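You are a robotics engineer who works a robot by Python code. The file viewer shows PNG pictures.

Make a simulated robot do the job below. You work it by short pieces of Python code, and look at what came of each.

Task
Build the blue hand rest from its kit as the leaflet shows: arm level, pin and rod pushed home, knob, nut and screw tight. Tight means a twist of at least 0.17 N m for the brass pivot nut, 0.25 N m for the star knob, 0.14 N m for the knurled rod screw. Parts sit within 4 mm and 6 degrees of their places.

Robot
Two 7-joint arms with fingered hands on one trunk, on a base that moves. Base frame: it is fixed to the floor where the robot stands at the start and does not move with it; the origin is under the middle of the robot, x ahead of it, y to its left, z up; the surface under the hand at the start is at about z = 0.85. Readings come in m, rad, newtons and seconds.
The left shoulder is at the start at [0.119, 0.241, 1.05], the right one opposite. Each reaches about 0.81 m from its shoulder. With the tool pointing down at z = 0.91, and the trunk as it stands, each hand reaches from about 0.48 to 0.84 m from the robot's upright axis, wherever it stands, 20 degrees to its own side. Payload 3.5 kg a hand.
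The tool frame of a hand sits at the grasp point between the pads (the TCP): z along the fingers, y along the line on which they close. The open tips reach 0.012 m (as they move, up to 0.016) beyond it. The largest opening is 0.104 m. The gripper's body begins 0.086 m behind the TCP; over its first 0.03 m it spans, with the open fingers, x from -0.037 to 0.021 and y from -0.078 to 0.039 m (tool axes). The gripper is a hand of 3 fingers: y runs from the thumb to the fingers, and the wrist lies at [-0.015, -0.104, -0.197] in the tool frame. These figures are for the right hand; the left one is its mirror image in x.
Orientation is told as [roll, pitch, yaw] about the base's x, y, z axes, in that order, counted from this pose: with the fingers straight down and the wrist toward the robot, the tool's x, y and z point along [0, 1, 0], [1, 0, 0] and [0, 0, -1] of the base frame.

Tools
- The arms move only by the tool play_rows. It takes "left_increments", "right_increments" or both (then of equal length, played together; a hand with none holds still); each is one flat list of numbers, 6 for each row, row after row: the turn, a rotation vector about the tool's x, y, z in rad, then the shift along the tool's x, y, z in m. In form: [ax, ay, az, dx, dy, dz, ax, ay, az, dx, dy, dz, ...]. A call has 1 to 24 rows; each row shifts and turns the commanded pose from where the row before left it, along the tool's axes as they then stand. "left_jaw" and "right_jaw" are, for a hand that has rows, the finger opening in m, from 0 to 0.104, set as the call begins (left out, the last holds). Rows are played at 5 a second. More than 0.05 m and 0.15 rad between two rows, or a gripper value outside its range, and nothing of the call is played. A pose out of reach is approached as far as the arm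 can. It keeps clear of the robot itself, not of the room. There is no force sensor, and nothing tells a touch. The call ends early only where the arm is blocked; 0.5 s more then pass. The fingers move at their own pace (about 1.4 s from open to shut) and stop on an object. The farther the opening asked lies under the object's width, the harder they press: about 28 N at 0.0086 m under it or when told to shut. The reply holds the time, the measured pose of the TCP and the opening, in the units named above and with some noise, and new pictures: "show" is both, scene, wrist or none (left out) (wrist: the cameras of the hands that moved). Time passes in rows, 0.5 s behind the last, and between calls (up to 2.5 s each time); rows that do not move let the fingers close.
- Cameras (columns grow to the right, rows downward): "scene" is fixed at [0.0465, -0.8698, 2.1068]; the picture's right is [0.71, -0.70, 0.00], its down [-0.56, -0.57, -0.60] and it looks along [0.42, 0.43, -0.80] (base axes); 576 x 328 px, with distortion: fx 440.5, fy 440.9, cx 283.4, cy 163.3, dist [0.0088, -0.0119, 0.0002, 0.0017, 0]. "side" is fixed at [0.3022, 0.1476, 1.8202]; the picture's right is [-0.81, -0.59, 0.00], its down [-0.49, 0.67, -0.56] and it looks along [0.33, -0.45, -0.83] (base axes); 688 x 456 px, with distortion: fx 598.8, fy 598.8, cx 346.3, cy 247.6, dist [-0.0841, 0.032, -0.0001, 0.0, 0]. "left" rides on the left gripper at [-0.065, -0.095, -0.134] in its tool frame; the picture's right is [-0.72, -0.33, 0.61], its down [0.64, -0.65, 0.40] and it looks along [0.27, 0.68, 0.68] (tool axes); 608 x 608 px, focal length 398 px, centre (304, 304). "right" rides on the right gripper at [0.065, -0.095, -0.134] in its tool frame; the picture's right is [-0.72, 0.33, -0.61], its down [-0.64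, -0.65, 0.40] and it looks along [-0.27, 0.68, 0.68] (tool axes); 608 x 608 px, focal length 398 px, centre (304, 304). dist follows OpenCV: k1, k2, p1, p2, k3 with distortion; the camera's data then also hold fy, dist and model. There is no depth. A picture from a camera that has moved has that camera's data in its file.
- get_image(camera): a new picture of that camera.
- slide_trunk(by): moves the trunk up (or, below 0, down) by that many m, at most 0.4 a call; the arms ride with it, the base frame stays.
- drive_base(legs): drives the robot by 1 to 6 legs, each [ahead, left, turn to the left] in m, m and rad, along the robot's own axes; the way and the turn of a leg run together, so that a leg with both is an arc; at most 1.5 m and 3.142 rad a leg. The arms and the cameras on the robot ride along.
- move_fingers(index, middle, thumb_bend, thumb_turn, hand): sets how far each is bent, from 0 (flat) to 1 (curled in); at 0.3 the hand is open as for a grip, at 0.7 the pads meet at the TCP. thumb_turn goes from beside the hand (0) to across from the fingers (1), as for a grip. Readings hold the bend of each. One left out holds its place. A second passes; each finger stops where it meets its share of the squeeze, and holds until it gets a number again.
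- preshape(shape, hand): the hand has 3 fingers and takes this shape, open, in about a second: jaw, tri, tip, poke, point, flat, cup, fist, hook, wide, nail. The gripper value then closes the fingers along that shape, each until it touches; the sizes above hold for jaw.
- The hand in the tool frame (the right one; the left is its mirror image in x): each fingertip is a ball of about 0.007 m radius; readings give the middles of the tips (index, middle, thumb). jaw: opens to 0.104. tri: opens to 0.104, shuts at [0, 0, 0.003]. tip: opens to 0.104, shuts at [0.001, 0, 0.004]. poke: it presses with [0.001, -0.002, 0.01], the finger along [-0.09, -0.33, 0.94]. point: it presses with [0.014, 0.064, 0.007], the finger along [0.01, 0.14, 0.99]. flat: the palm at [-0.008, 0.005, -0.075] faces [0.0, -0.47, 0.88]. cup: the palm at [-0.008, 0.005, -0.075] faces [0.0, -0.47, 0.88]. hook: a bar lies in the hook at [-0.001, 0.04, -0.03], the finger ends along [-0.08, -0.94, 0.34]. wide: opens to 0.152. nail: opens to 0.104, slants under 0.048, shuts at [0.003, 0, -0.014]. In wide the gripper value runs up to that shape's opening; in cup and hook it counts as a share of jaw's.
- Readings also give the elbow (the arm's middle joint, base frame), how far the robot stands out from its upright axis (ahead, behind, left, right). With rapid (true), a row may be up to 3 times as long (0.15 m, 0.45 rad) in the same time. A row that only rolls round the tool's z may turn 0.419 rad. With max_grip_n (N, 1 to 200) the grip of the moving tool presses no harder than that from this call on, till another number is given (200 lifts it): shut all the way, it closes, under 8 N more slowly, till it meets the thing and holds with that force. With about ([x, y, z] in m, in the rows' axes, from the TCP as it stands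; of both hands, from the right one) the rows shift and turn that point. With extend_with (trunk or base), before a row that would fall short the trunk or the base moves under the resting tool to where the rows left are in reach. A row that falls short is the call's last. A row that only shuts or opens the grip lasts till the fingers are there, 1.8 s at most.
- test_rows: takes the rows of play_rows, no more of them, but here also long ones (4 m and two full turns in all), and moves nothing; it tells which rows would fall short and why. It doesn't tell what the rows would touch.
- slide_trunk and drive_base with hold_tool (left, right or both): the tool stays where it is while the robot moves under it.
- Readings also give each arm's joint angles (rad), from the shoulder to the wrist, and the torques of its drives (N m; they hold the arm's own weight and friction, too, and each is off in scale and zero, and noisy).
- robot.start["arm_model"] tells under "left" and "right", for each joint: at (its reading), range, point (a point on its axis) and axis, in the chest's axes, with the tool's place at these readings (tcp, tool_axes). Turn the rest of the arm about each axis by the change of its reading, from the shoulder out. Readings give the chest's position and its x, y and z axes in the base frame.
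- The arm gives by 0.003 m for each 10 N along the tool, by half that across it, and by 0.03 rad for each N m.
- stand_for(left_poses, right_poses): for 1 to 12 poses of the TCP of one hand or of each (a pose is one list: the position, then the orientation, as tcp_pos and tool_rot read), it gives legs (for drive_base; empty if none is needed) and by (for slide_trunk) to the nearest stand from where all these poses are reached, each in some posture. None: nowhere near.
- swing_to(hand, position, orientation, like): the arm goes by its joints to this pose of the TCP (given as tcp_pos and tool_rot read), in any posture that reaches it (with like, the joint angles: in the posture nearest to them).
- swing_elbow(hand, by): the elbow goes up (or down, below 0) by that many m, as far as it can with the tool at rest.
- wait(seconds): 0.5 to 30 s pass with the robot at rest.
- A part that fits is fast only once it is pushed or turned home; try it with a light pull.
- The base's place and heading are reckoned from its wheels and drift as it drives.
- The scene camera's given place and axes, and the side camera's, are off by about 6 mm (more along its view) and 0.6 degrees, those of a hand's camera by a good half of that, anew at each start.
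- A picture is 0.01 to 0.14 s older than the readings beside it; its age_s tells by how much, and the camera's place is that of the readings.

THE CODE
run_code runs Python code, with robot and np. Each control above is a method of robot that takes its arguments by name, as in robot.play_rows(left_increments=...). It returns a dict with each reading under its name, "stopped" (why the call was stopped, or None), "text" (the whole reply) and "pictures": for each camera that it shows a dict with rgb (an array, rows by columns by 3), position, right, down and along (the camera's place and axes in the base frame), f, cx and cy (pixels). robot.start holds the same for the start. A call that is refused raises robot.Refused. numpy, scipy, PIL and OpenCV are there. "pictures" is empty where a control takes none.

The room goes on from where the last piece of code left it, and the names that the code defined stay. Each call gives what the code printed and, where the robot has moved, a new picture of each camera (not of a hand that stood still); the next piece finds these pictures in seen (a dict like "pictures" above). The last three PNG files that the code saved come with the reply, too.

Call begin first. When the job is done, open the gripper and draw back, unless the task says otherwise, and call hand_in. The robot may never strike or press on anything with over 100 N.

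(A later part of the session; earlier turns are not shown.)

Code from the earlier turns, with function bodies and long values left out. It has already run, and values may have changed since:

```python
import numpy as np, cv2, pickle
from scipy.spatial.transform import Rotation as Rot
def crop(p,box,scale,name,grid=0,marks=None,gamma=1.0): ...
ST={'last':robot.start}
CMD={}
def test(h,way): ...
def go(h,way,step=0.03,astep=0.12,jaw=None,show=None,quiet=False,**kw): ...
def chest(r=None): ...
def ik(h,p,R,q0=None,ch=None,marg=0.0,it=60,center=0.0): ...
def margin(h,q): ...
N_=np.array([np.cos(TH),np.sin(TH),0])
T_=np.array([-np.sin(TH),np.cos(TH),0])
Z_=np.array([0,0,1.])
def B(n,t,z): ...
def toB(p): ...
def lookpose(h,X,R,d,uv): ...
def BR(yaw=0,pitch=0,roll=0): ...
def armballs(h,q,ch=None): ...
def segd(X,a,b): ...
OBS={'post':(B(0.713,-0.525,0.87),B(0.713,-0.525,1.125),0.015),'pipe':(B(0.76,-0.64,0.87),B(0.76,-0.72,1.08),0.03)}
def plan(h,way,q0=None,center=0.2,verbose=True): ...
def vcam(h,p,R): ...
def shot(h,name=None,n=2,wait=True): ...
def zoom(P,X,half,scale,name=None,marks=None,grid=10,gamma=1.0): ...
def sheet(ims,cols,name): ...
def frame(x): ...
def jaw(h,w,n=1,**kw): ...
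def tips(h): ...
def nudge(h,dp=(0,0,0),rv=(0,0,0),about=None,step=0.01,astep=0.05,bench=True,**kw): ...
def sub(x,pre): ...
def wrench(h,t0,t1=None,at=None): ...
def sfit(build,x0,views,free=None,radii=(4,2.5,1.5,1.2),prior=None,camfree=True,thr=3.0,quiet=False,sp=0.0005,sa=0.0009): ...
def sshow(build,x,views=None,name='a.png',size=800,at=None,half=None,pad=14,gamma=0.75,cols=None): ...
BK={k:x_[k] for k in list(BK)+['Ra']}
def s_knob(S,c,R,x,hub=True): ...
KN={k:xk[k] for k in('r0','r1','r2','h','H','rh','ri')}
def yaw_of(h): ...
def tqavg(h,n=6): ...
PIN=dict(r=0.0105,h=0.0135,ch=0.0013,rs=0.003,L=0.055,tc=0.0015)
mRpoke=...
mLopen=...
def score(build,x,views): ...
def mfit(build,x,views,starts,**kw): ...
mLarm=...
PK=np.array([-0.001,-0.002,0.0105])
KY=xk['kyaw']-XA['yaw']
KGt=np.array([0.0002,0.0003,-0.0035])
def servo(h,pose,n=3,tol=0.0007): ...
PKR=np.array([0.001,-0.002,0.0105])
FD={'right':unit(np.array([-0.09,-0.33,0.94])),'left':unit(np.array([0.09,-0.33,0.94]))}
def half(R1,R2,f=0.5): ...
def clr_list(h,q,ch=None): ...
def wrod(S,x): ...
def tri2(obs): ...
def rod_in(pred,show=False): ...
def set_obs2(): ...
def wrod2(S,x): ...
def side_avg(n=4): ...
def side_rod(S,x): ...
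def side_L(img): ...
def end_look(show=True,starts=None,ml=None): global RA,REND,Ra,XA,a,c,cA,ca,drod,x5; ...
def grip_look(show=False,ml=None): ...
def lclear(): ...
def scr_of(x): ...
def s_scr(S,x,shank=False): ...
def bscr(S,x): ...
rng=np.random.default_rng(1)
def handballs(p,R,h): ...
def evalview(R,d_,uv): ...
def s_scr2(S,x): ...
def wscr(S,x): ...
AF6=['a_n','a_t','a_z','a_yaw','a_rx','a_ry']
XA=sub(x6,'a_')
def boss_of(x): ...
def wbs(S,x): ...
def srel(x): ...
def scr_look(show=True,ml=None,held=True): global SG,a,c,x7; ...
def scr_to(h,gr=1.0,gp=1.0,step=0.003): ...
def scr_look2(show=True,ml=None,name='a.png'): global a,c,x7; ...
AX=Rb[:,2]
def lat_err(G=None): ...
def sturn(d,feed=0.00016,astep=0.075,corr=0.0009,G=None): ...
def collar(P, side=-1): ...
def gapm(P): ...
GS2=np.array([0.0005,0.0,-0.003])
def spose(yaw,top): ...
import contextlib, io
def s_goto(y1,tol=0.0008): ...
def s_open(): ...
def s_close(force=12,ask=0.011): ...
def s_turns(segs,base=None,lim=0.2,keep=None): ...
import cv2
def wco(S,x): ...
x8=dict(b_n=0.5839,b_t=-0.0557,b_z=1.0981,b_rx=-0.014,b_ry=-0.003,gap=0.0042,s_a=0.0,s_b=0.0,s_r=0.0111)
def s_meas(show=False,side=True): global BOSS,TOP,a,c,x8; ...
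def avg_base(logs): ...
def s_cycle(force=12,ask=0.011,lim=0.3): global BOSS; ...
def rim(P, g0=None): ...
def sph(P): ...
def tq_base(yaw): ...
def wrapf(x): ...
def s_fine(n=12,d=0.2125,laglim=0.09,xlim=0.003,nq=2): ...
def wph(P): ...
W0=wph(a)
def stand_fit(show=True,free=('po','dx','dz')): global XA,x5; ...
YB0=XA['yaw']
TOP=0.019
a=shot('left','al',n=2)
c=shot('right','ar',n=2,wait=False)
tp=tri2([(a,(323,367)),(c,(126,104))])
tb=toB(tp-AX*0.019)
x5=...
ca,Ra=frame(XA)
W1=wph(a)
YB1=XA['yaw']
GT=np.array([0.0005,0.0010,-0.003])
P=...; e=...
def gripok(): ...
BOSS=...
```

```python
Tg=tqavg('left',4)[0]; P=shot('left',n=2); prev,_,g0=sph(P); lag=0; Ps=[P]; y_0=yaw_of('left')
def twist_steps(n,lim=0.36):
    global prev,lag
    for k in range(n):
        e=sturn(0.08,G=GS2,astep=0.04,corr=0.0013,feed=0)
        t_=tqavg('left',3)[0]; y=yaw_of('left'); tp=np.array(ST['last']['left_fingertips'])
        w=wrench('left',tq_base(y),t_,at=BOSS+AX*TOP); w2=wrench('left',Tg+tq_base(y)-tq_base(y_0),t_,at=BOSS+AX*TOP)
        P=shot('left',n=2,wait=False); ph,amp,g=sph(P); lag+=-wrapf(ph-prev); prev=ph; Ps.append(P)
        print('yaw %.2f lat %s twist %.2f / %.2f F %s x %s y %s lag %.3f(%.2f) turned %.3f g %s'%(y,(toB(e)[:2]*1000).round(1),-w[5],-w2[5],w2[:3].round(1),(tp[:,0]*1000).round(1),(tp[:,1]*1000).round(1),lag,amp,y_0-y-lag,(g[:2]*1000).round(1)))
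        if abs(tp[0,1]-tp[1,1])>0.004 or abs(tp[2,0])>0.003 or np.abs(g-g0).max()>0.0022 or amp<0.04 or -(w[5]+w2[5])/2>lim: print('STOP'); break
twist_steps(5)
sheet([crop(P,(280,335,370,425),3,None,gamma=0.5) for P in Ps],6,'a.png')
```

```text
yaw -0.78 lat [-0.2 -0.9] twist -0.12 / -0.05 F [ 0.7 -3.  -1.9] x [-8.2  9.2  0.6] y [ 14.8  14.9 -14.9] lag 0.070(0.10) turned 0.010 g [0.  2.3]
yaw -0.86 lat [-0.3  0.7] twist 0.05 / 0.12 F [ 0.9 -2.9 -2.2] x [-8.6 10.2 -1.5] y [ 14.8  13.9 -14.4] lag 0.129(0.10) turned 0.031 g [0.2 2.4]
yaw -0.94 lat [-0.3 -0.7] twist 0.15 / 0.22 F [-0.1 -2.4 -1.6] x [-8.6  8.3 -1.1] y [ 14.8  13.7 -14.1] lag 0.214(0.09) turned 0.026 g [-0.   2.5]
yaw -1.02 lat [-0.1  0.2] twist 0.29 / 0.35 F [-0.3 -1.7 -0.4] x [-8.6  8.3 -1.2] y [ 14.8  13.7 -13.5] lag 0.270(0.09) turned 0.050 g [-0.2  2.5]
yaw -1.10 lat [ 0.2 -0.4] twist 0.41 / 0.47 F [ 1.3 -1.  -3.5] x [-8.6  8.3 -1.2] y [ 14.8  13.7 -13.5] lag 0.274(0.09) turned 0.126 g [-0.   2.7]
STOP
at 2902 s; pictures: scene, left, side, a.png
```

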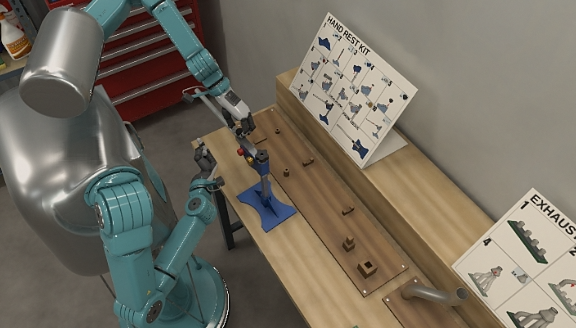

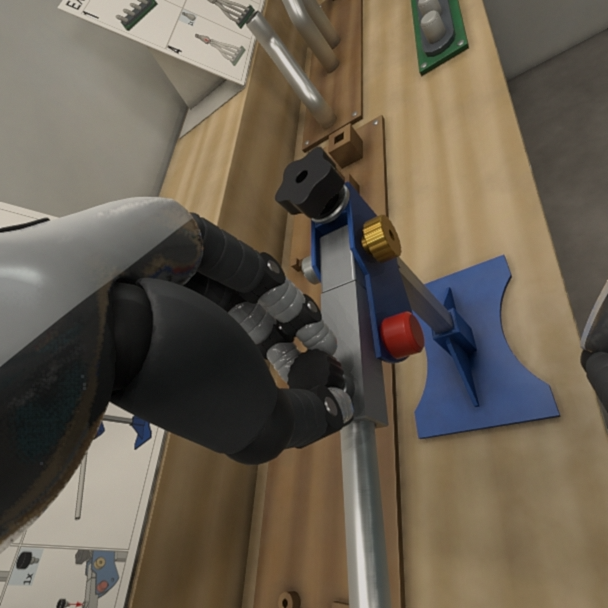

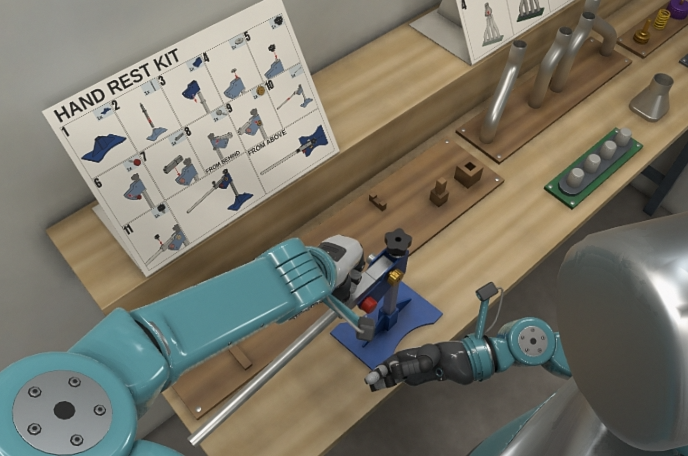

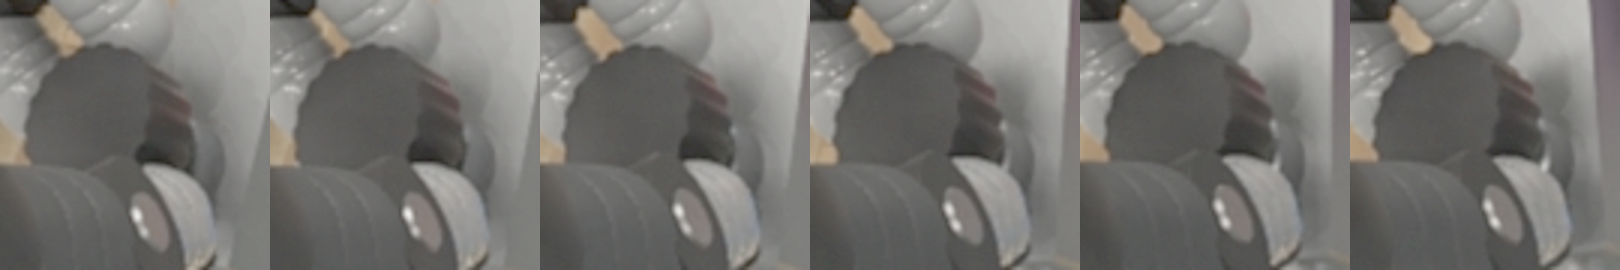

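```python
TL_=tqavg('left',6)[0]; Pl=shot('left',n=3); jaw('left',0.022,2); jaw('left',0.036,2); TR_=tqavg('left',6)[0]; Pr=shot('left',n=3); tips('left')
print('loaded - released',wrench('left',TR_,TL_,at=BOSS+AX*TOP).round(3))
print('hand spring',toB(Rot.from_matrix(Pr['tool'][1]@Pl['tool'][1].T).as_rotvec()).round(4))
x5.update(dx=-0.005,dz=-0.012,a_rx=-0.011,a_ry=-0.004)
s_meas(side=False); stand_fit(False)
print('flutes vs bracket change %.3f'%wrapf(wph(a)+XA['yaw']-W1-YB1))
CMD['left']=shot('left',n=1)['tool']; nudge('left',(0,0,0.04),step=0.008,quiet=True); lclear()
```

```text
tri w 0.037 [[-0.0084, 0.0246, 0.0036], [0.0082, 0.0255, 0.004], [0.0006, -0.0256, 0.002]] [0.57, 0.56, 0.55, 1.0]
loaded - released [-1.111 -1.629 -1.743 -0.061  0.008 -0.236]
hand spring [ 0.0012 -0.0002 -0.008 ]
gap 0.60 tilt 0.005 -0.008 boss [ 0.5802 -0.0639  1.0981] left-only 0.5799 -0.0639
{'a_n': 0.5871, 'a_t': -0.1798, 'a_z': 1.0966, 'a_yaw': 0.0591, 'a_rx': -0.0128, 'a_ry': -0.0136, 'po': 0.003, 'dx': -0.0087, 'dz': -0.0125} score 0.60
flutes vs bracket change 0.099
elbow [0.472 0.278 1.476] margin 0.42 {'upper': (0.331, 'rod'), 'fore': (0.204, 'brk'), 'wrist': (0.162, 'brk'), 'palm': (0.097, 'brk'), 'cam': (0.177, 'brk')}
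at 2914 s; pictures: scene, left, side
```

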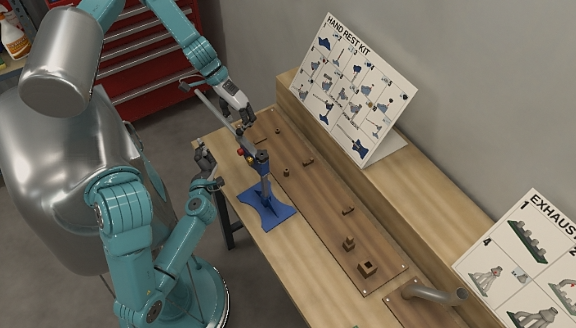

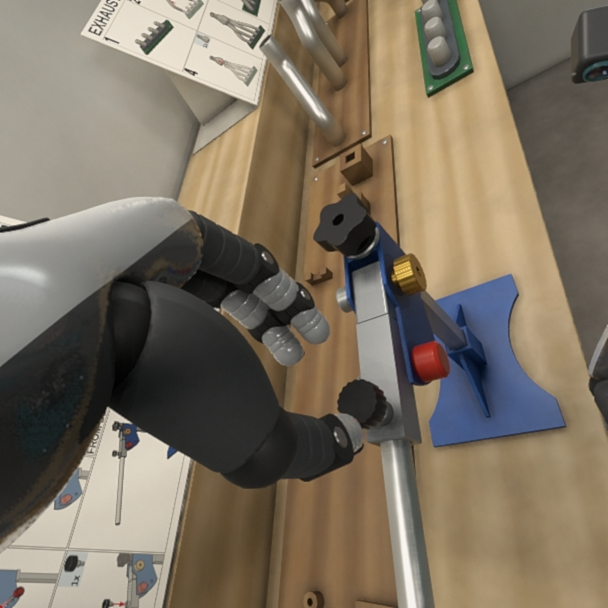

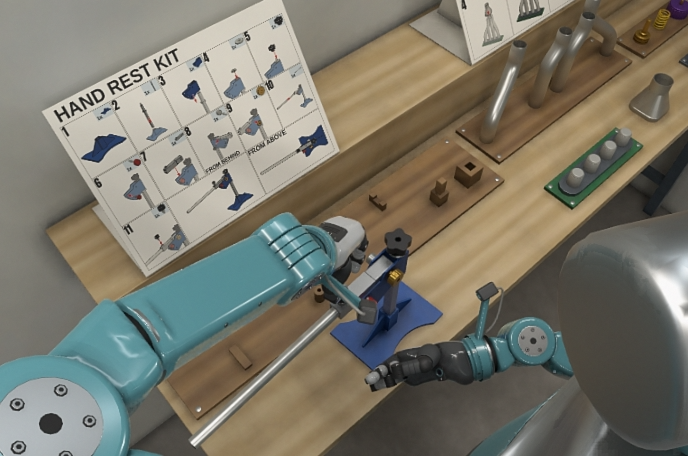

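```python
set_obs2(); ca,Ra=frame(XA)
phi=XA['yaw']+KY-3*2*np.pi/5; print(phi)
ktop=ca+Ra@[0,0,0.0275]
jaw('left',0.056,2)
Rk=BR(phi+0.1)
way=[(ktop+Z_*0.04+T_*0.05,Rk),(ktop+Z_*0.03,Rk)]
plan('left',way); tt=test('left',way); print(tt)
if tt.startswith('every row'):
    go('left',way,step=0.015,quiet=True); go('left',[(ktop+Z_*0.022,BR(phi))],step=0.005,astep=0.05,quiet=True); print(servo('left',(ktop+Z_*0.022,BR(phi)))); lclear()
def kmod(S,x):
    c_,R_=frame(dict(n=x['kn'],t=x['kt'],z=x['kz'],yaw=x['kyaw']))
    s_knob(S,c_,R_,KN,hub=False)
def k_meas(show=True,free=('kn','kt','kyaw'),ml=None):
    global a,xk_
    a=shot('left','al',n=2); a['mask']=mLopen if ml is None else ml
    with contextlib.redirect_stdout(io.StringIO()):
        xk_=mfit(kmod,xk_,[a],[{},{'kyaw':0.08},{'kyaw':-0.08}],free=list(free),radii=(5,3,2,1.2),camfree=False)
    c_=B(xk_['kn'],xk_['kt'],xk_['kz']); g=a['tool'][1].T@(c_-a['tool'][0]); y=toB(a['tool'][1][:,1]); yt=np.arctan2(-y[1]*-1,y[0])
    print({k:round(float(v),4) for k,v in xk_.items()},'in tool',(g*1000).round(1),'hand yaw %.3f'%yt,'score %.2f'%score(kmod,xk_,sfit.views))
    if show: sshow(kmod,xk_,None,'a.png',size=800,at=c_,half=0.045)
    return g,yt
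kb=toB(ktop); xk_=dict(kn=kb[0],kt=kb[1],kz=kb[2],kyaw=phi)
k_meas()
```

```text
-0.984539406989374
 plan [ 0.587 -0.129  1.164] clear 0.095 palm-knob margin 0.58 err 0.0000 [ 1.66  0.28 -1.56  1.86  1.17 -1.11  0.81]
 plan [ 0.587 -0.179  1.154] clear 0.065 palm-knob margin 0.52 err 0.0000 [ 1.58  0.12 -1.5   1.71  1.09 -1.17  0.8 ]
every row is in reach
left fingertips at the last pose, as now bent (base frame): [[0.543, -0.335, 1.151], [0.558, -0.328, 1.151], [0.518, -0.268, 1.153]]
[ 0.3  0.5 -0.4]
elbow [0.493 0.167 1.452] margin 0.45 {'upper': (0.301, 'rod'), 'fore': (0.167, 'knob'), 'wrist': (0.124, 'knob'), 'palm': (0.058, 'knob'), 'cam': (0.14, 'knob')}
{'kn': 0.5864, 'kt': -0.1797, 'kz': 1.1241, 'kyaw': -0.9113} in tool [ 0.2 -0.2 22.5] hand yaw -0.982 score 0.69
at 2919 s; pictures: scene, left, side, a.png
```

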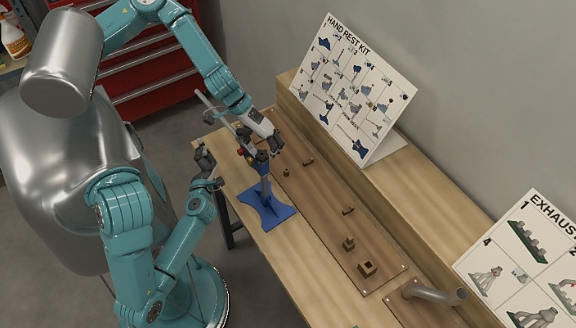

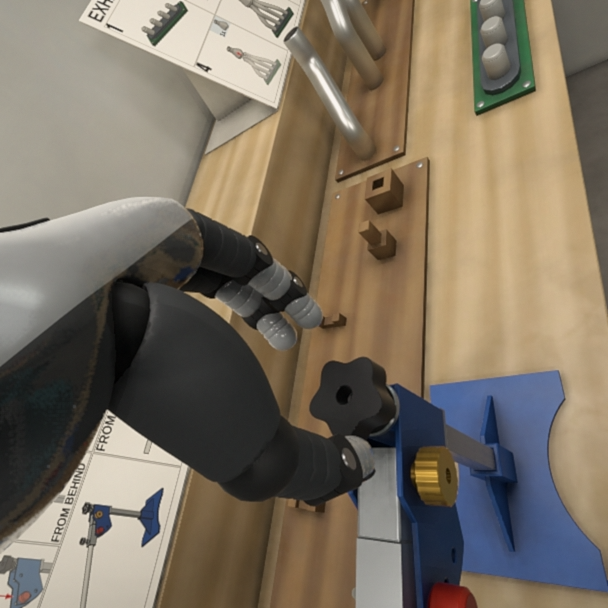

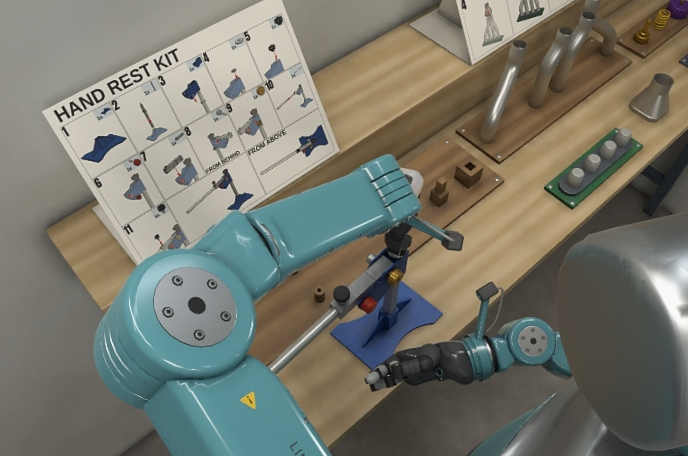

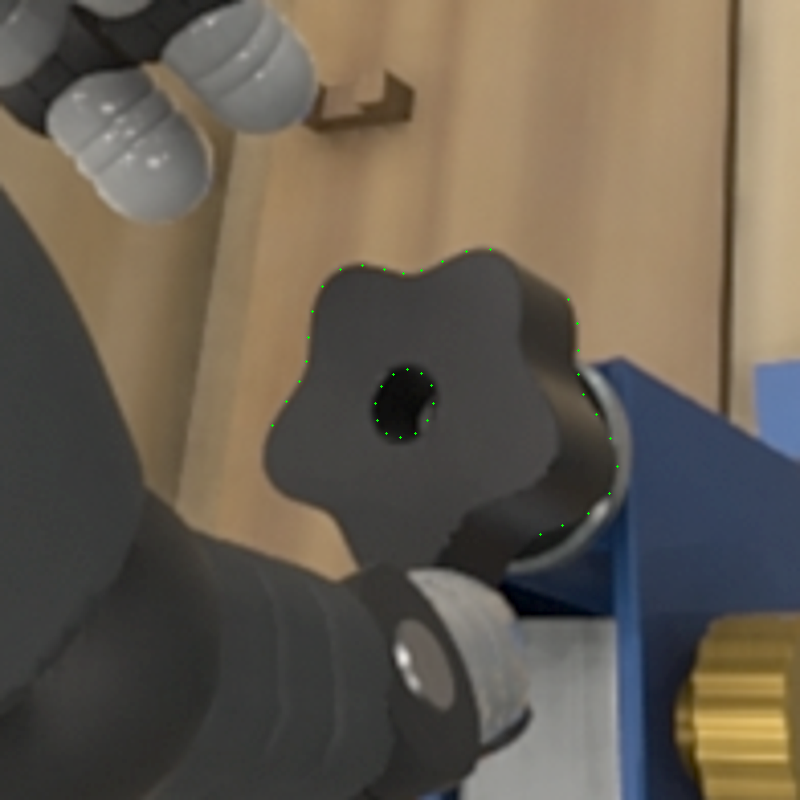

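```python
K0=xk_['kyaw']; YB2=XA['yaw']
kc=B(xk_['kn'],xk_['kt'],xk_['kz']); Rk=BR(K0+0.08)
go('left',[(kc-Rk@KGt+Z_*0.01,Rk)],step=0.005,astep=0.05,quiet=True)
Rk=BR(K0); go('left',[(kc-Rk@KGt,Rk)],step=0.005,astep=0.04,quiet=True); print(servo('left',(kc-Rk@KGt,Rk)))
mLk=np.array(mLopen).copy(); m=np.zeros((608,608),np.uint8); cv2.fillPoly(m,[np.array([(300,335),(335,325),(372,335),(385,400),(335,418),(300,420),(278,405),(274,365),(292,356)])],1); mLk[m>0]=255
for i in range(3):
    g,yt=k_meas(show=True,ml=mLk); e=g-KGt
    if np.abs(e[:2]).max()<0.0007: break
    nudge('left',a['tool'][1]@(e*[0.8,0.8,0]),bench=False,step=0.002,quiet=True)
Tfree=tqavg('left',4)[0]
if np.abs(e[:2]).max()<0.0012:
    jaw('left',0.044,2); jaw('left',0.022,4,max_grip_n=15); tips('left')
    g,yt=k_meas(show=True,ml=mLk); print(wrench('left',Tfree,tqavg('left',3)[0],at=kc).round(2))
```

```text
[-0.4  0.1 -0.6]
{'kn': 0.5868, 'kt': -0.1805, 'kz': 1.1241, 'kyaw': -0.9121} in tool [-0.2  0.8 -2.9] hand yaw -0.910 score 0.71
tri w 0.0266 [[-0.0092, 0.0185, 0.0044], [0.0092, 0.0198, 0.0036], [0.0, -0.0214, 0.0018]] [0.6, 0.6, 0.59, 1.0]
{'kn': 0.5874, 'kt': -0.1802, 'kz': 1.1241, 'kyaw': -0.9074} in tool [ 0.4  0.7 -2.7] hand yaw -0.910 score 0.61
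[-0.47  0.8  -0.45  0.07  0.04  0.01]
at 2931 s; pictures: scene, left, side, a.png
```

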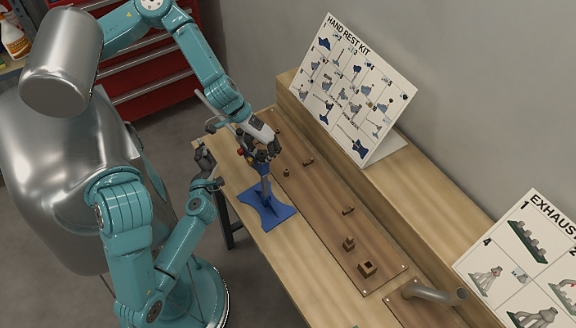

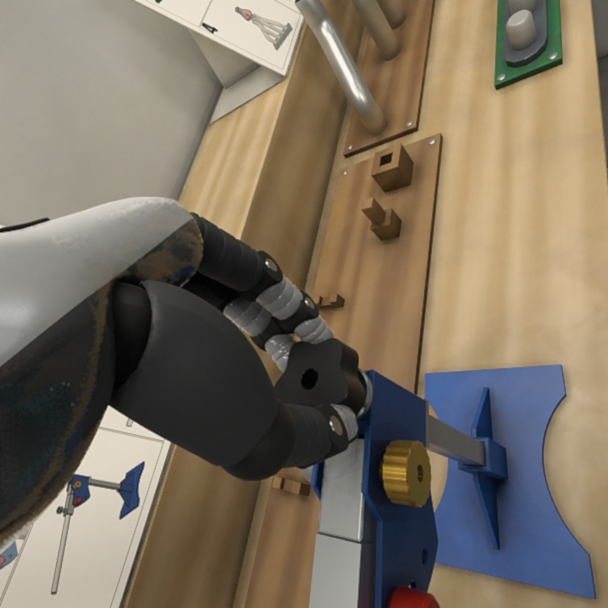

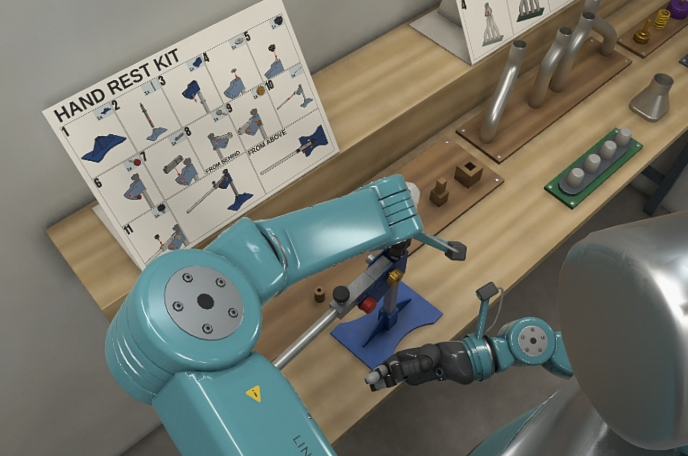

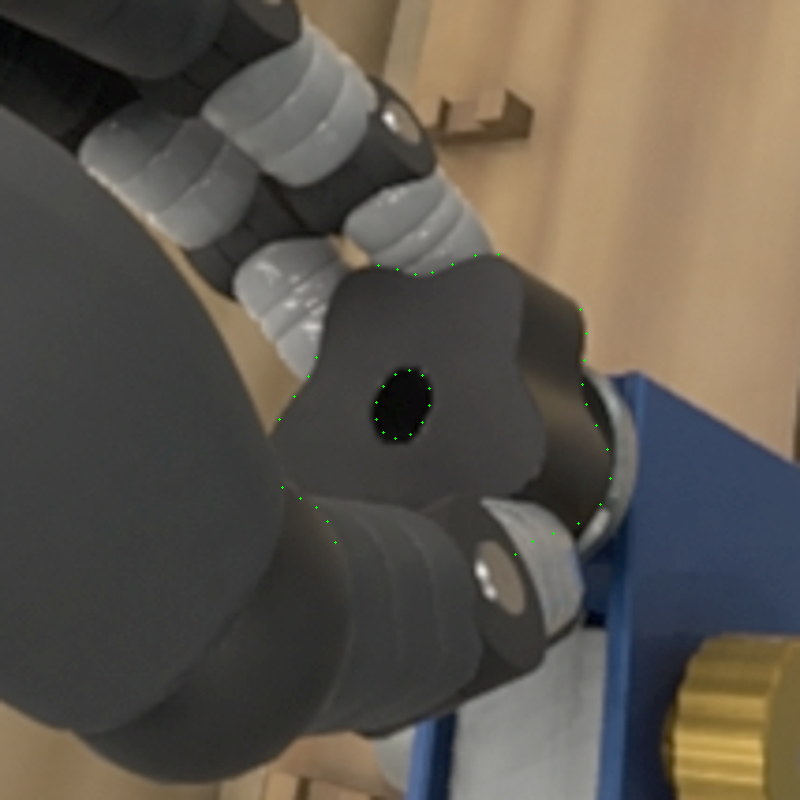

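```python
Tg=tqavg('left',3)[0]; kc=B(xk_['kn'],xk_['kt'],xk_['kz']); g0=g.copy()
def brk_yaw():
    global c,xb_
    c=shot('right','ar',n=1,wait=False); c['mask']=mRpoke; a['mask']=mLarm
    xb_=sfit(wrod2,xb_,[a,c],free=['a_n','a_t','a_z','a_yaw','a_rx','a_ry'],radii=(6,4,2,1.2),sp=0.0008,sa=0.002,quiet=True,prior={'a_rx':(-0.012,0.004),'a_ry':(-0.005,0.005),'a_z':(1.0965,0.0007)})
    return xb_['a_yaw']
xb_=dict(x5); yb0=brk_yaw(); print('bracket',yb0)
def k_steps(n,lim=0.45):
    for k in range(n):
        p,R=CMD['left']; nudge('left',rv=(0,0,-0.05),about=p+R@KGt,astep=0.03,quiet=True)
        t_=tqavg('left',3)[0]; w=wrench('left',Tg,t_,at=kc); tp=np.array(ST['last']['left_fingertips'])
        with contextlib.redirect_stdout(io.StringIO()): g,yt=k_meas(show=False,ml=mLk)
        yb=brk_yaw()
        print('hand %.3f knob %.3f brk %.3f rel %.3f twist %.2f F %s x %s g %s pos %.4f %.4f'%(yt,xk_['kyaw'],yb,xk_['kyaw']-yb,-w[5],w[:3].round(1),(tp[:,0]*1000).round(1),(g*1000).round(1),xb_['a_n'],xb_['a_t']))
        if -w[5]>lim or abs(tp[2,0])>0.004 or np.abs(g-g0).max()>0.0025 or yb<yb0-0.06 or np.linalg.norm(w[:2])>4: print('STOP'); break
print('rel0 %.3f'%(xk_['kyaw']-yb0))
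k_steps(6)
```

```text
bracket 0.0632031363550067
rel0 -0.971
hand -0.955 knob -0.911 brk 0.061 rel -0.972 twist 0.01 F [-0.2 -1.4  0.6] x [-8.9  9.2  0. ] g [-0.   0.2 -3.1] pos 0.5876 -0.1797
hand -1.003 knob -0.914 brk 0.057 rel -0.971 twist 0.21 F [ 0.8 -1.9 -1.6] x [-8.9  9.2 -1.3] g [-0.4 -0.4 -4.1] pos 0.5878 -0.1797
hand -1.051 knob -0.923 brk 0.052 rel -0.974 twist 0.33 F [ 0.6 -1.2  0.5] x [-8.9  9.2 -0.6] g [ 0.   0.9 -2.6] pos 0.5874 -0.1799
hand -1.096 knob -0.938 brk 0.042 rel -0.980 twist 0.37 F [ 0.8 -1.6 -1.1] x [-8.9  9.2 -0.6] g [-0.4  0.2 -3.6] pos 0.5879 -0.1808
hand -1.148 knob -0.947 brk 0.039 rel -0.986 twist 0.41 F [-1.1 -1.7  1.3] x [-8.9 10.1 -2.5] g [-0.9  0.4 -3.4] pos 0.5880 -0.1812
hand -1.198 knob -0.971 brk 0.021 rel -0.992 twist 0.46 F [-1.8 -1.3  1.8] x [-8.9 10.1 -2.9] g [-1.1  0.6 -3.2] pos 0.5876 -0.1812
STOP
at 2950 s; pictures: scene, left, side
```

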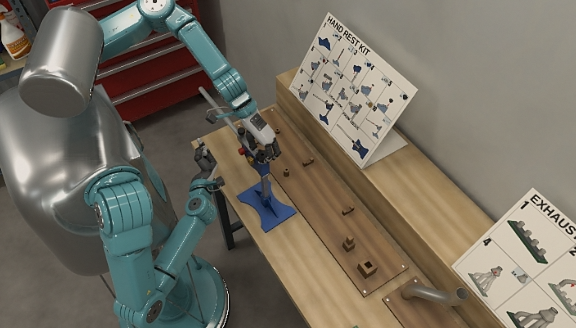

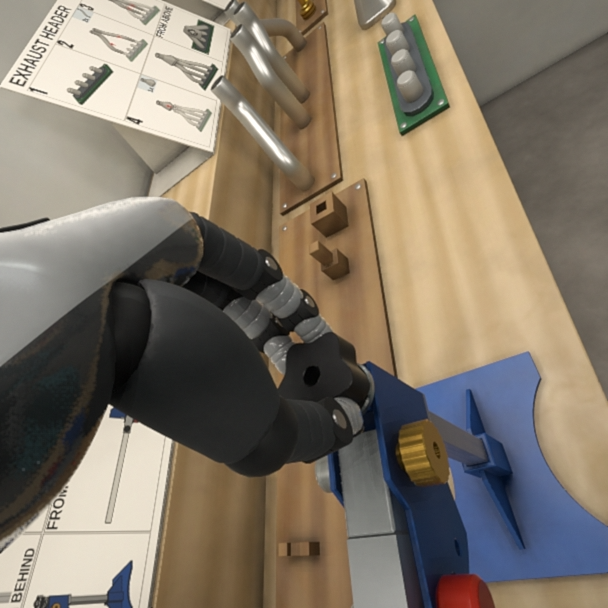

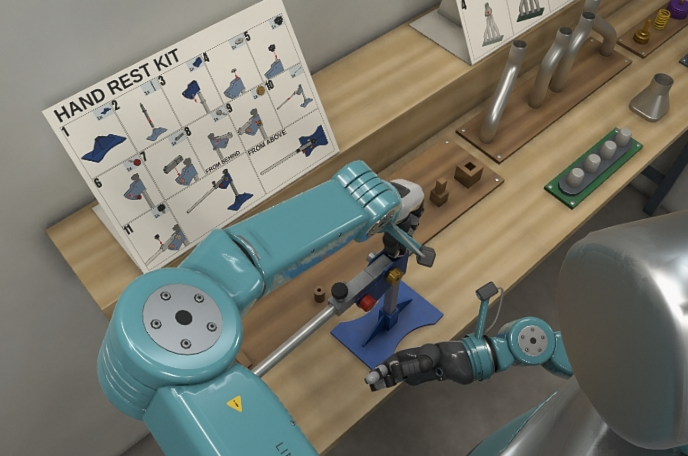

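```python
TL_=tqavg('left',6)[0]; Pl=shot('left',n=3); jaw('left',0.034,2); jaw('left',0.058,3); TR_=tqavg('left',6)[0]; Pr=shot('left',n=3); tips('left')
print('loaded - released',wrench('left',TR_,TL_,at=kc).round(3))
print('hand spring',toB(Rot.from_matrix(Pr['tool'][1]@Pl['tool'][1].T).as_rotvec()).round(4))
g,yt=k_meas(show=False,ml=mLk); yb=brk_yaw(); print('brk',yb,'rel',xk_['kyaw']-yb)
CMD['left']=shot('left',n=1)['tool']; nudge('left',(0,0,0.05),step=0.008,quiet=True); lclear()
x5.update(xb_); XA=sub(x5,'a_'); set_obs2()
print(PIN,BK); print(FD,PK,PKR)
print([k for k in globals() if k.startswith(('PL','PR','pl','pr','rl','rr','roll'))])
```

```text
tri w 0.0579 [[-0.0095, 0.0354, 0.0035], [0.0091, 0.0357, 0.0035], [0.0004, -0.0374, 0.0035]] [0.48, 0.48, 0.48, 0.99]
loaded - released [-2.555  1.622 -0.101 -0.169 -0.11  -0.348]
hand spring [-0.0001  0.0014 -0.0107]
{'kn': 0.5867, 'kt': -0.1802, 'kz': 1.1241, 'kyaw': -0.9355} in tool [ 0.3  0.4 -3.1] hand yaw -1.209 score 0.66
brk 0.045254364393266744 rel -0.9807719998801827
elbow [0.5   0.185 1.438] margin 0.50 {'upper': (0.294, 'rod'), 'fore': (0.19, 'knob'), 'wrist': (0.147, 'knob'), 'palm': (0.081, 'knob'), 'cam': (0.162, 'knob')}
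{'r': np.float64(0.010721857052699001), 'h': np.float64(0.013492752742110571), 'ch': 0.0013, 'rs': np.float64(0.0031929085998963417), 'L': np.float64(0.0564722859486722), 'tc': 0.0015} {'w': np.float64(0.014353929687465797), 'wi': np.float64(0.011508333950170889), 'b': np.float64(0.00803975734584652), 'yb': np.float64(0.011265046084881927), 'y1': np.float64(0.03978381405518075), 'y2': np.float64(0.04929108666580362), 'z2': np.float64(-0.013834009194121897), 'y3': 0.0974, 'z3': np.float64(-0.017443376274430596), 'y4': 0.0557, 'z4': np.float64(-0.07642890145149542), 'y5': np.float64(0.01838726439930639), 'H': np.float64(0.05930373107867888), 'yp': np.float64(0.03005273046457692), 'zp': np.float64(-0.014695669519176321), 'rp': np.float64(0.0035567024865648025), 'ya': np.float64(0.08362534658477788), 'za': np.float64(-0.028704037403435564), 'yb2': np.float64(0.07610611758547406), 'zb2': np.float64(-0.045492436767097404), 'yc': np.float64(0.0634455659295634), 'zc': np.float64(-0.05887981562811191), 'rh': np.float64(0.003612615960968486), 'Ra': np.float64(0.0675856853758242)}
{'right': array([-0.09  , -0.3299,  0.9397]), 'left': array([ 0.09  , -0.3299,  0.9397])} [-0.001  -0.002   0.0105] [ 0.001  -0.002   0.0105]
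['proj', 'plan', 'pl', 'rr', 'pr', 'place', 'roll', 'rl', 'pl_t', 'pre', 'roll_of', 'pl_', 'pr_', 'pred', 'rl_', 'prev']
at 2962 s; pictures: scene, left, side
```

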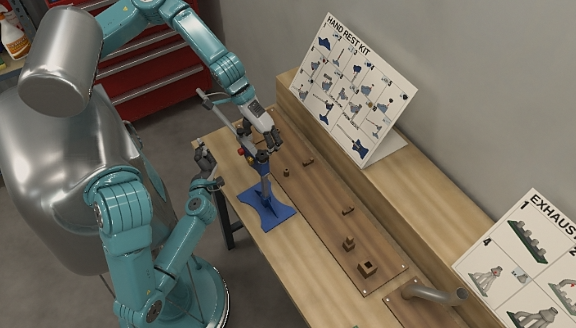

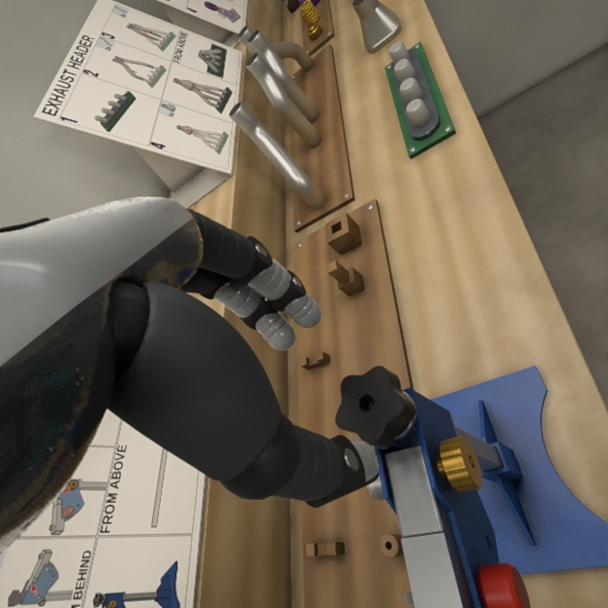

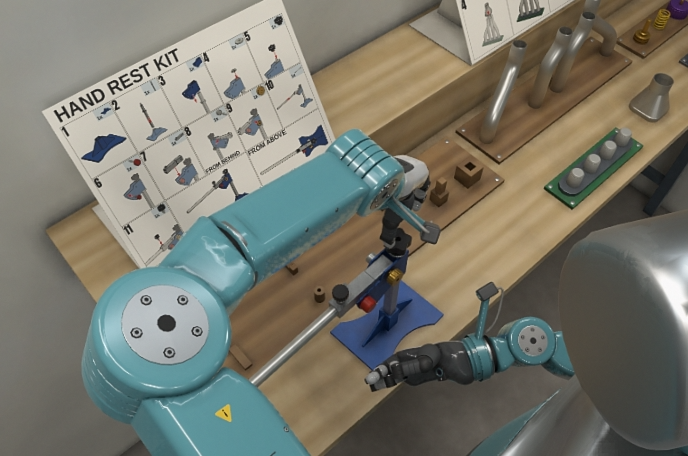

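```python
set_obs2(); ca,Ra=frame(XA)
OBS['scr']=(ca+Ra@[0,0.117,0.005],ca+Ra@[0,0.117,0.012],0.014)
OBS['leaf']=(B(0.865,0.12,1.01),B(0.865,-0.25,1.01),0.005); OBS['leaf2']=(B(0.90,0.12,1.10),B(0.90,-0.25,1.10),0.005)
pinp=ca+Ra@[-BK['w']-0.001,BK['ya'],BK['za']]
ql=np.array(ST['last']['left_joint angles']); qr=np.array(ST['last']['right_joint angles']); ch=chest()
RBs=[(b,rb) for b,rb,_ in armballs('right',qr)]+handballs(*CMD['right'],'right')
def openballs(p,R):
    return [(p+R@[0,0.035,0],0.02),(p+R@[0,-0.035,0],0.012),(p+R@[0,0.05,-0.035],0.025),(p+R@[0,-0.045,-0.045],0.025),(p+R@[0,0,-0.07],0.045)]
RL0=CMD['left'][1]; cands=[]
for i in range(20000):
    R=Rot.from_rotvec(rng.normal(size=3)*0.6).as_matrix()@BR(-0.6)
    uv=[(480,300),(450,200),(500,420),(430,300)][rng.integers(4)]; d_=rng.uniform(0.10,0.16)
    p=lookpose('left',pinp,R,d_,uv); cp=vcam('left',p,R)['position']; v=Ra.T@(cp-pinp)/d_
    if not(-0.05<v[0]<0.0) or v[2]<0.85: continue
    m=min(segd(b,A_,B_)-rb-rr for b,rb in openballs(p,R)+[(cp,0.03)] for k,(A_,B_,rr) in OBS.items())
    if m<0.015: continue
    q,e=ik('left',p,R,ql,ch,center=0.1)
    if e>1e-3: continue
    m2=min(np.linalg.norm(b-l)-rb-rl for b,rb in RBs for l,rl in [(l,rl) for l,rl,_ in armballs('left',q)]+openballs(p,R))
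    cands.append((min(m,m2,min(v_[0] for v_ in clr_list('left',q).values())),margin('left',q),d_,v,uv,p,R,Rot.from_matrix(R@RL0.T).magnitude()))
    if len(cands)>40: break
cands=[c_ for c_ in cands if c_[1]>0.25 and c_[0]>0.015]; cands.sort(key=lambda c_:c_[2])
for c_ in cands[:20]: print(np.round(c_[:3],3),c_[3].round(2),c_[4],toB(c_[5]).round(3),toB(c_[6][:,2]).round(2),round(c_[7],2))
```

```text
at 2962 s; pictures: none, as the robot has not moved
```

```python
cands=[]; cnt=[0,0,0,0]
for i in range(40000):
    R=Rot.from_rotvec(rng.normal(size=3)*0.6).as_matrix()@BR(-0.6)
    uv=[(520,300),(480,180),(520,440),(450,100),(540,200)][rng.integers(5)]; d_=rng.uniform(0.11,0.2)
    p=lookpose('left',pinp,R,d_,uv); cp=vcam('left',p,R)['position']; v=Ra.T@(cp-pinp)/d_
    if not(-0.06<v[0]<0.0) or v[2]<0.8: continue
    cnt[0]+=1
    m=min(segd(b,A_,B_)-rb-rr for b,rb in openballs(p,R)+[(cp,0.03)] for k,(A_,B_,rr) in OBS.items())
    if m<0.012: continue
    cnt[1]+=1
    q,e=ik('left',p,R,ql,ch,center=0.1)
    if e>1e-3: continue
    cnt[2]+=1
    m2=min(np.linalg.norm(b-l)-rb-rl for b,rb in RBs for l,rl in [(l,rl) for l,rl,_ in armballs('left',q)]+openballs(p,R))
    cands.append((min(m,m2,min(v_[0] for v_ in clr_list('left',q).values())),margin('left',q),d_,v,uv,p,R,Rot.from_matrix(R@RL0.T).magnitude(),m,m2))
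    if len(cands)>120: break
print(cnt)
c3=[c_ for c_ in cands if c_[1]>0.2 and c_[0]>0.012]; c3.sort(key=lambda c_:c_[2])
for c_ in c3[:20]: print(np.round(c_[:3],3),c_[3].round(2),c_[4],toB(c_[5]).round(3),toB(c_[6][:,2]).round(2),round(c_[7],2))
```

```text
[527, 129, 121, 0]
[0.015 0.609 0.132] [-0.02  0.32  0.95] (540, 200) [ 0.66  -0.053  1.051] [-0.04  0.33 -0.94] 0.4
[0.018 0.552 0.136] [-0.01  0.25  0.97] (540, 200) [ 0.664 -0.059  1.059] [ 0.    0.39 -0.92] 0.42
[0.019 0.413 0.137] [-0.02  0.06  1.  ] (540, 200) [ 0.664 -0.058  1.068] [ 0.    0.56 -0.83] 0.61
[0.019 0.219 0.138] [-0.01 -0.18  0.98] (540, 200) [ 0.663 -0.057  1.077] [-0.03  0.74 -0.67] 0.85
[0.02  0.362 0.14 ] [-0.03 -0.05  1.  ] (540, 200) [ 0.656 -0.043  1.075] [-0.1   0.64 -0.76] 0.76
[0.021 0.63  0.14 ] [-0.06  0.38  0.92] (540, 200) [ 0.669 -0.074  1.07 ] [ 0.17  0.27 -0.95] 0.32
[0.021 0.521 0.141] [-0.05  0.23  0.97] (540, 200) [ 0.669 -0.075  1.074] [ 0.16  0.41 -0.9 ] 0.45
[0.018 0.721 0.143] [-0.02  0.52  0.85] (540, 200) [ 0.662 -0.054  1.054] [-0.    0.11 -0.99] 0.21
[0.022 0.499 0.146] [-0.01  0.11  0.99] (540, 200) [ 0.653 -0.038  1.071] [-0.13  0.5  -0.86] 0.63
[0.014 0.711 0.148] [-0.03  0.59  0.81] (480, 180) [ 0.665 -0.096  1.082] [ 0.38  0.07 -0.92] 0.56
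[0.016 0.556 0.15 ] [-0.05  0.4   0.92] (450, 100) [ 0.667 -0.042  1.073] [ 0.19  0.49 -0.85] 0.57
[0.026 0.556 0.15 ] [-0.05  0.22  0.98] (540, 200) [ 0.661 -0.051  1.077] [ 0.01  0.43 -0.9 ] 0.47
[0.023 0.722 0.15 ] [-0.04  0.54  0.84] (540, 200) [ 0.665 -0.058  1.067] [ 0.08  0.1  -0.99] 0.16
[0.027 0.504 0.152] [-0.03  0.2   0.98] (540, 200) [ 0.669 -0.075  1.083] [ 0.15  0.43 -0.89] 0.47
[0.028 0.359 0.153] [-0.   -0.04  1.  ] (540, 200) [ 0.658 -0.047  1.086] [-0.09  0.63 -0.77] 0.73
[0.02  0.203 0.157] [-0.03 -0.1   0.99] (450, 100) [ 0.643 -0.019  1.104] [-0.13  0.85 -0.52] 1.04
[0.027 0.687 0.157] [-0.03  0.38  0.92] (540, 200) [ 0.661 -0.047  1.073] [-0.01  0.26 -0.96] 0.32
[0.015 0.389 0.157] [-0.02 -0.04  1.  ] (520, 300) [ 0.65  -0.086  1.078] [-0.07  0.49 -0.87] 0.52
[0.031 0.316 0.159] [-0.02 -0.14  0.99] (540, 200) [ 0.647 -0.035  1.1  ] [-0.19  0.68 -0.71] 0.89
[0.015 0.501 0.159] [-0.06  0.    1.  ] (540, 200) [ 0.621 -0.01   1.093] [-0.33  0.48 -0.81] 0.97
at 2962 s; pictures: none, as the robot has not moved
```

```python
cv=c3[11]; pv,Rv=cv[5],cv[6]
jaw('left',0.02,2)
way=[(B(0.63,-0.13,1.18),half(CMD['left'][1],Rv,0.5)),(pv+Z_*0.10+N_*0.01,Rv),(pv+Z_*0.04+N_*0.005,Rv),(pv,Rv)]
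plan('left',way); tt=test('left',way); print(tt)
if tt.startswith('every row'):
    go('left',way,step=0.015,astep=0.08); lclear()
    a=shot('left','al',n=5); zoom(a,pinp+Ra[:,0]*0.014,100,5,'a.png',gamma=0.7,grid=0)
    print(Ra.T@(a['position']-pinp))
```

```text
plan [ 0.63 -0.13  1.18] clear 0.094 palm-knob margin 0.52 err 0.0000 [ 1.7   0.12 -1.52  1.48  1.44 -1.23  0.25]
 plan [ 0.671 -0.051  1.177] clear 0.120 palm-scr margin 0.55 err 0.0000 [ 1.74  0.17 -1.57  1.4   1.41 -1.39  0.16]
 plan [ 0.666 -0.051  1.117] clear 0.070 palm-scr margin 0.58 err 0.0000 [ 1.6   0.18 -1.58  1.44  1.28 -1.34  0.2 ]
 plan [ 0.661 -0.051  1.077] clear 0.036 palm-scr margin 0.59 err 0.0000 [ 1.51  0.19 -1.58  1.45  1.18 -1.32  0.22]
every row is in reach
left fingertips at the last pose, as now bent (base frame): [[0.634, -0.206, 1.064], [0.651, -0.201, 1.068], [0.63, -0.174, 1.079]]
left t 2968.0 p [ 0.6352 -0.1908  1.0741] rpy [ 0.251  0.365 -1.197] w 0.0202 err mm [-0.3 -0.8 -3. ] mrad [-3. -1. -4.] q [1.833, 0.108, -2.042, 1.45, 1.531, -0.956, 0.305]
elbow [0.508 0.19  1.398] margin 0.51 {'upper': (0.253, 'rod'), 'fore': (0.117, 'scr'), 'wrist': (0.082, 'scr'), 'palm': (0.035, 'scr'), 'cam': (0.062, 'scr')}
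[-0.008   0.0331  0.1439]
at 2969 s; pictures: scene, left, side, a.png
```

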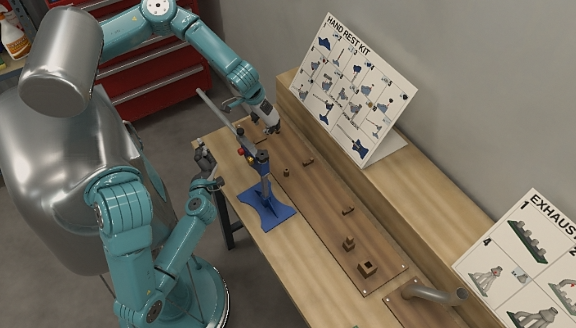

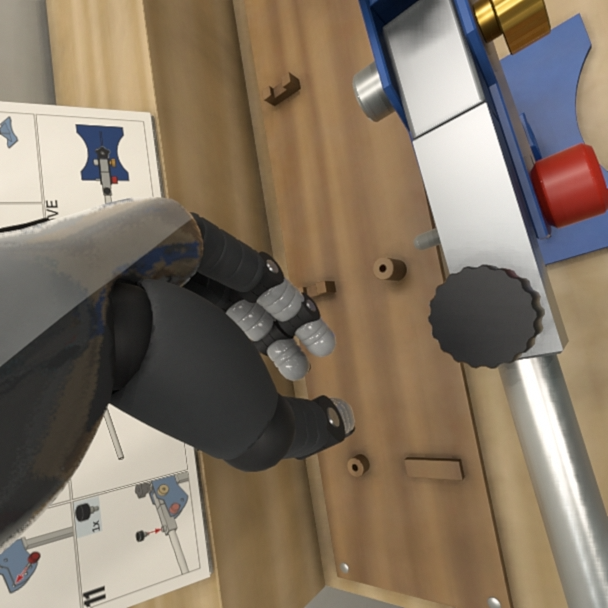

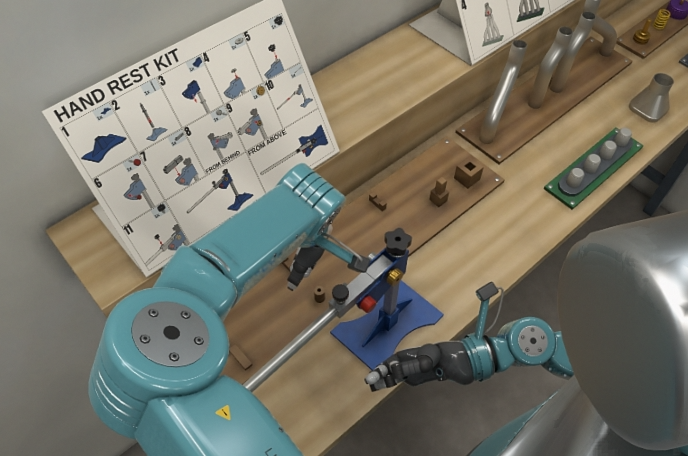

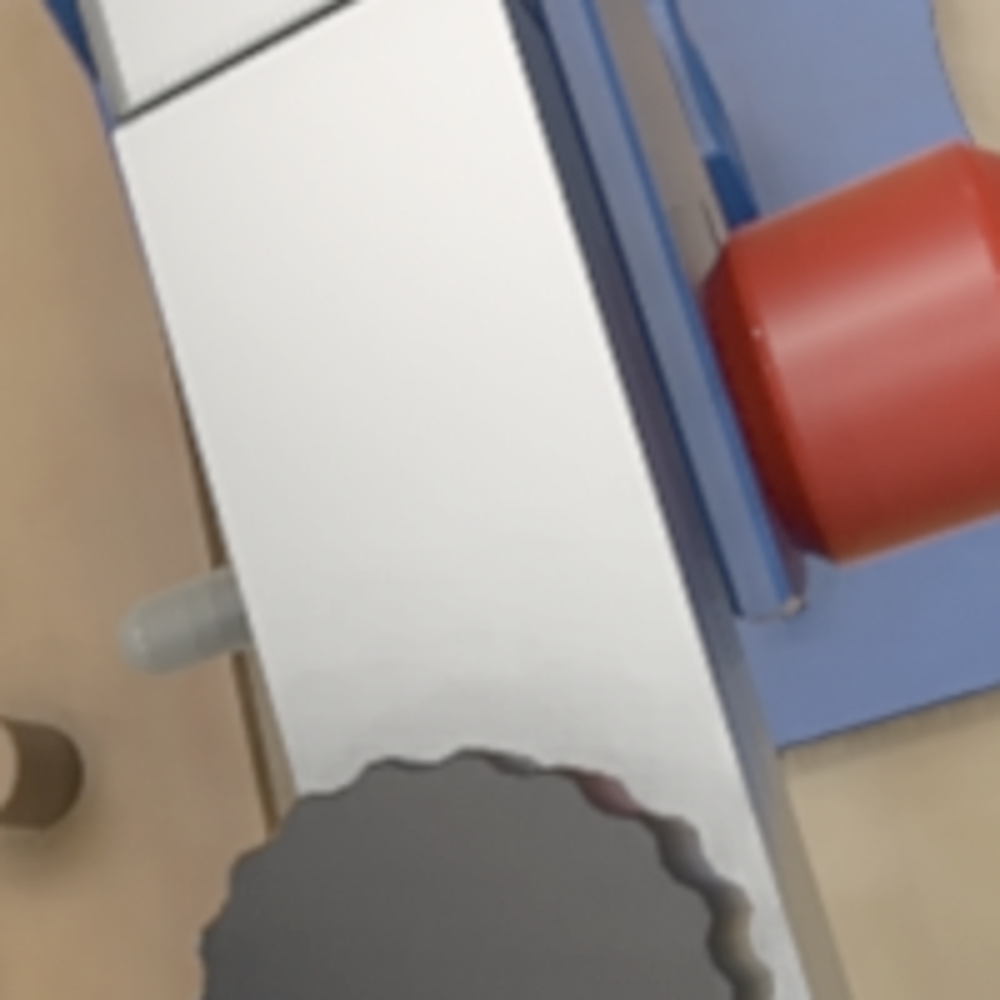

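```python
Pa=a
nudge('left',Ra[:,0]*0.0075+Z_*0.003,bench=False,step=0.004,quiet=True)
a=shot('left','al',n=8); print(Ra.T@(a['position']-pinp))
sheet([zoom(P,pinp-Ra[:,0]*0.001,48,9,gamma=0.7,grid=0) for P in (Pa,a)],2,'a.png')
```

```text
[0.0001 0.0334 0.1482]
at 2970 s; pictures: scene, left, side, a.png
```

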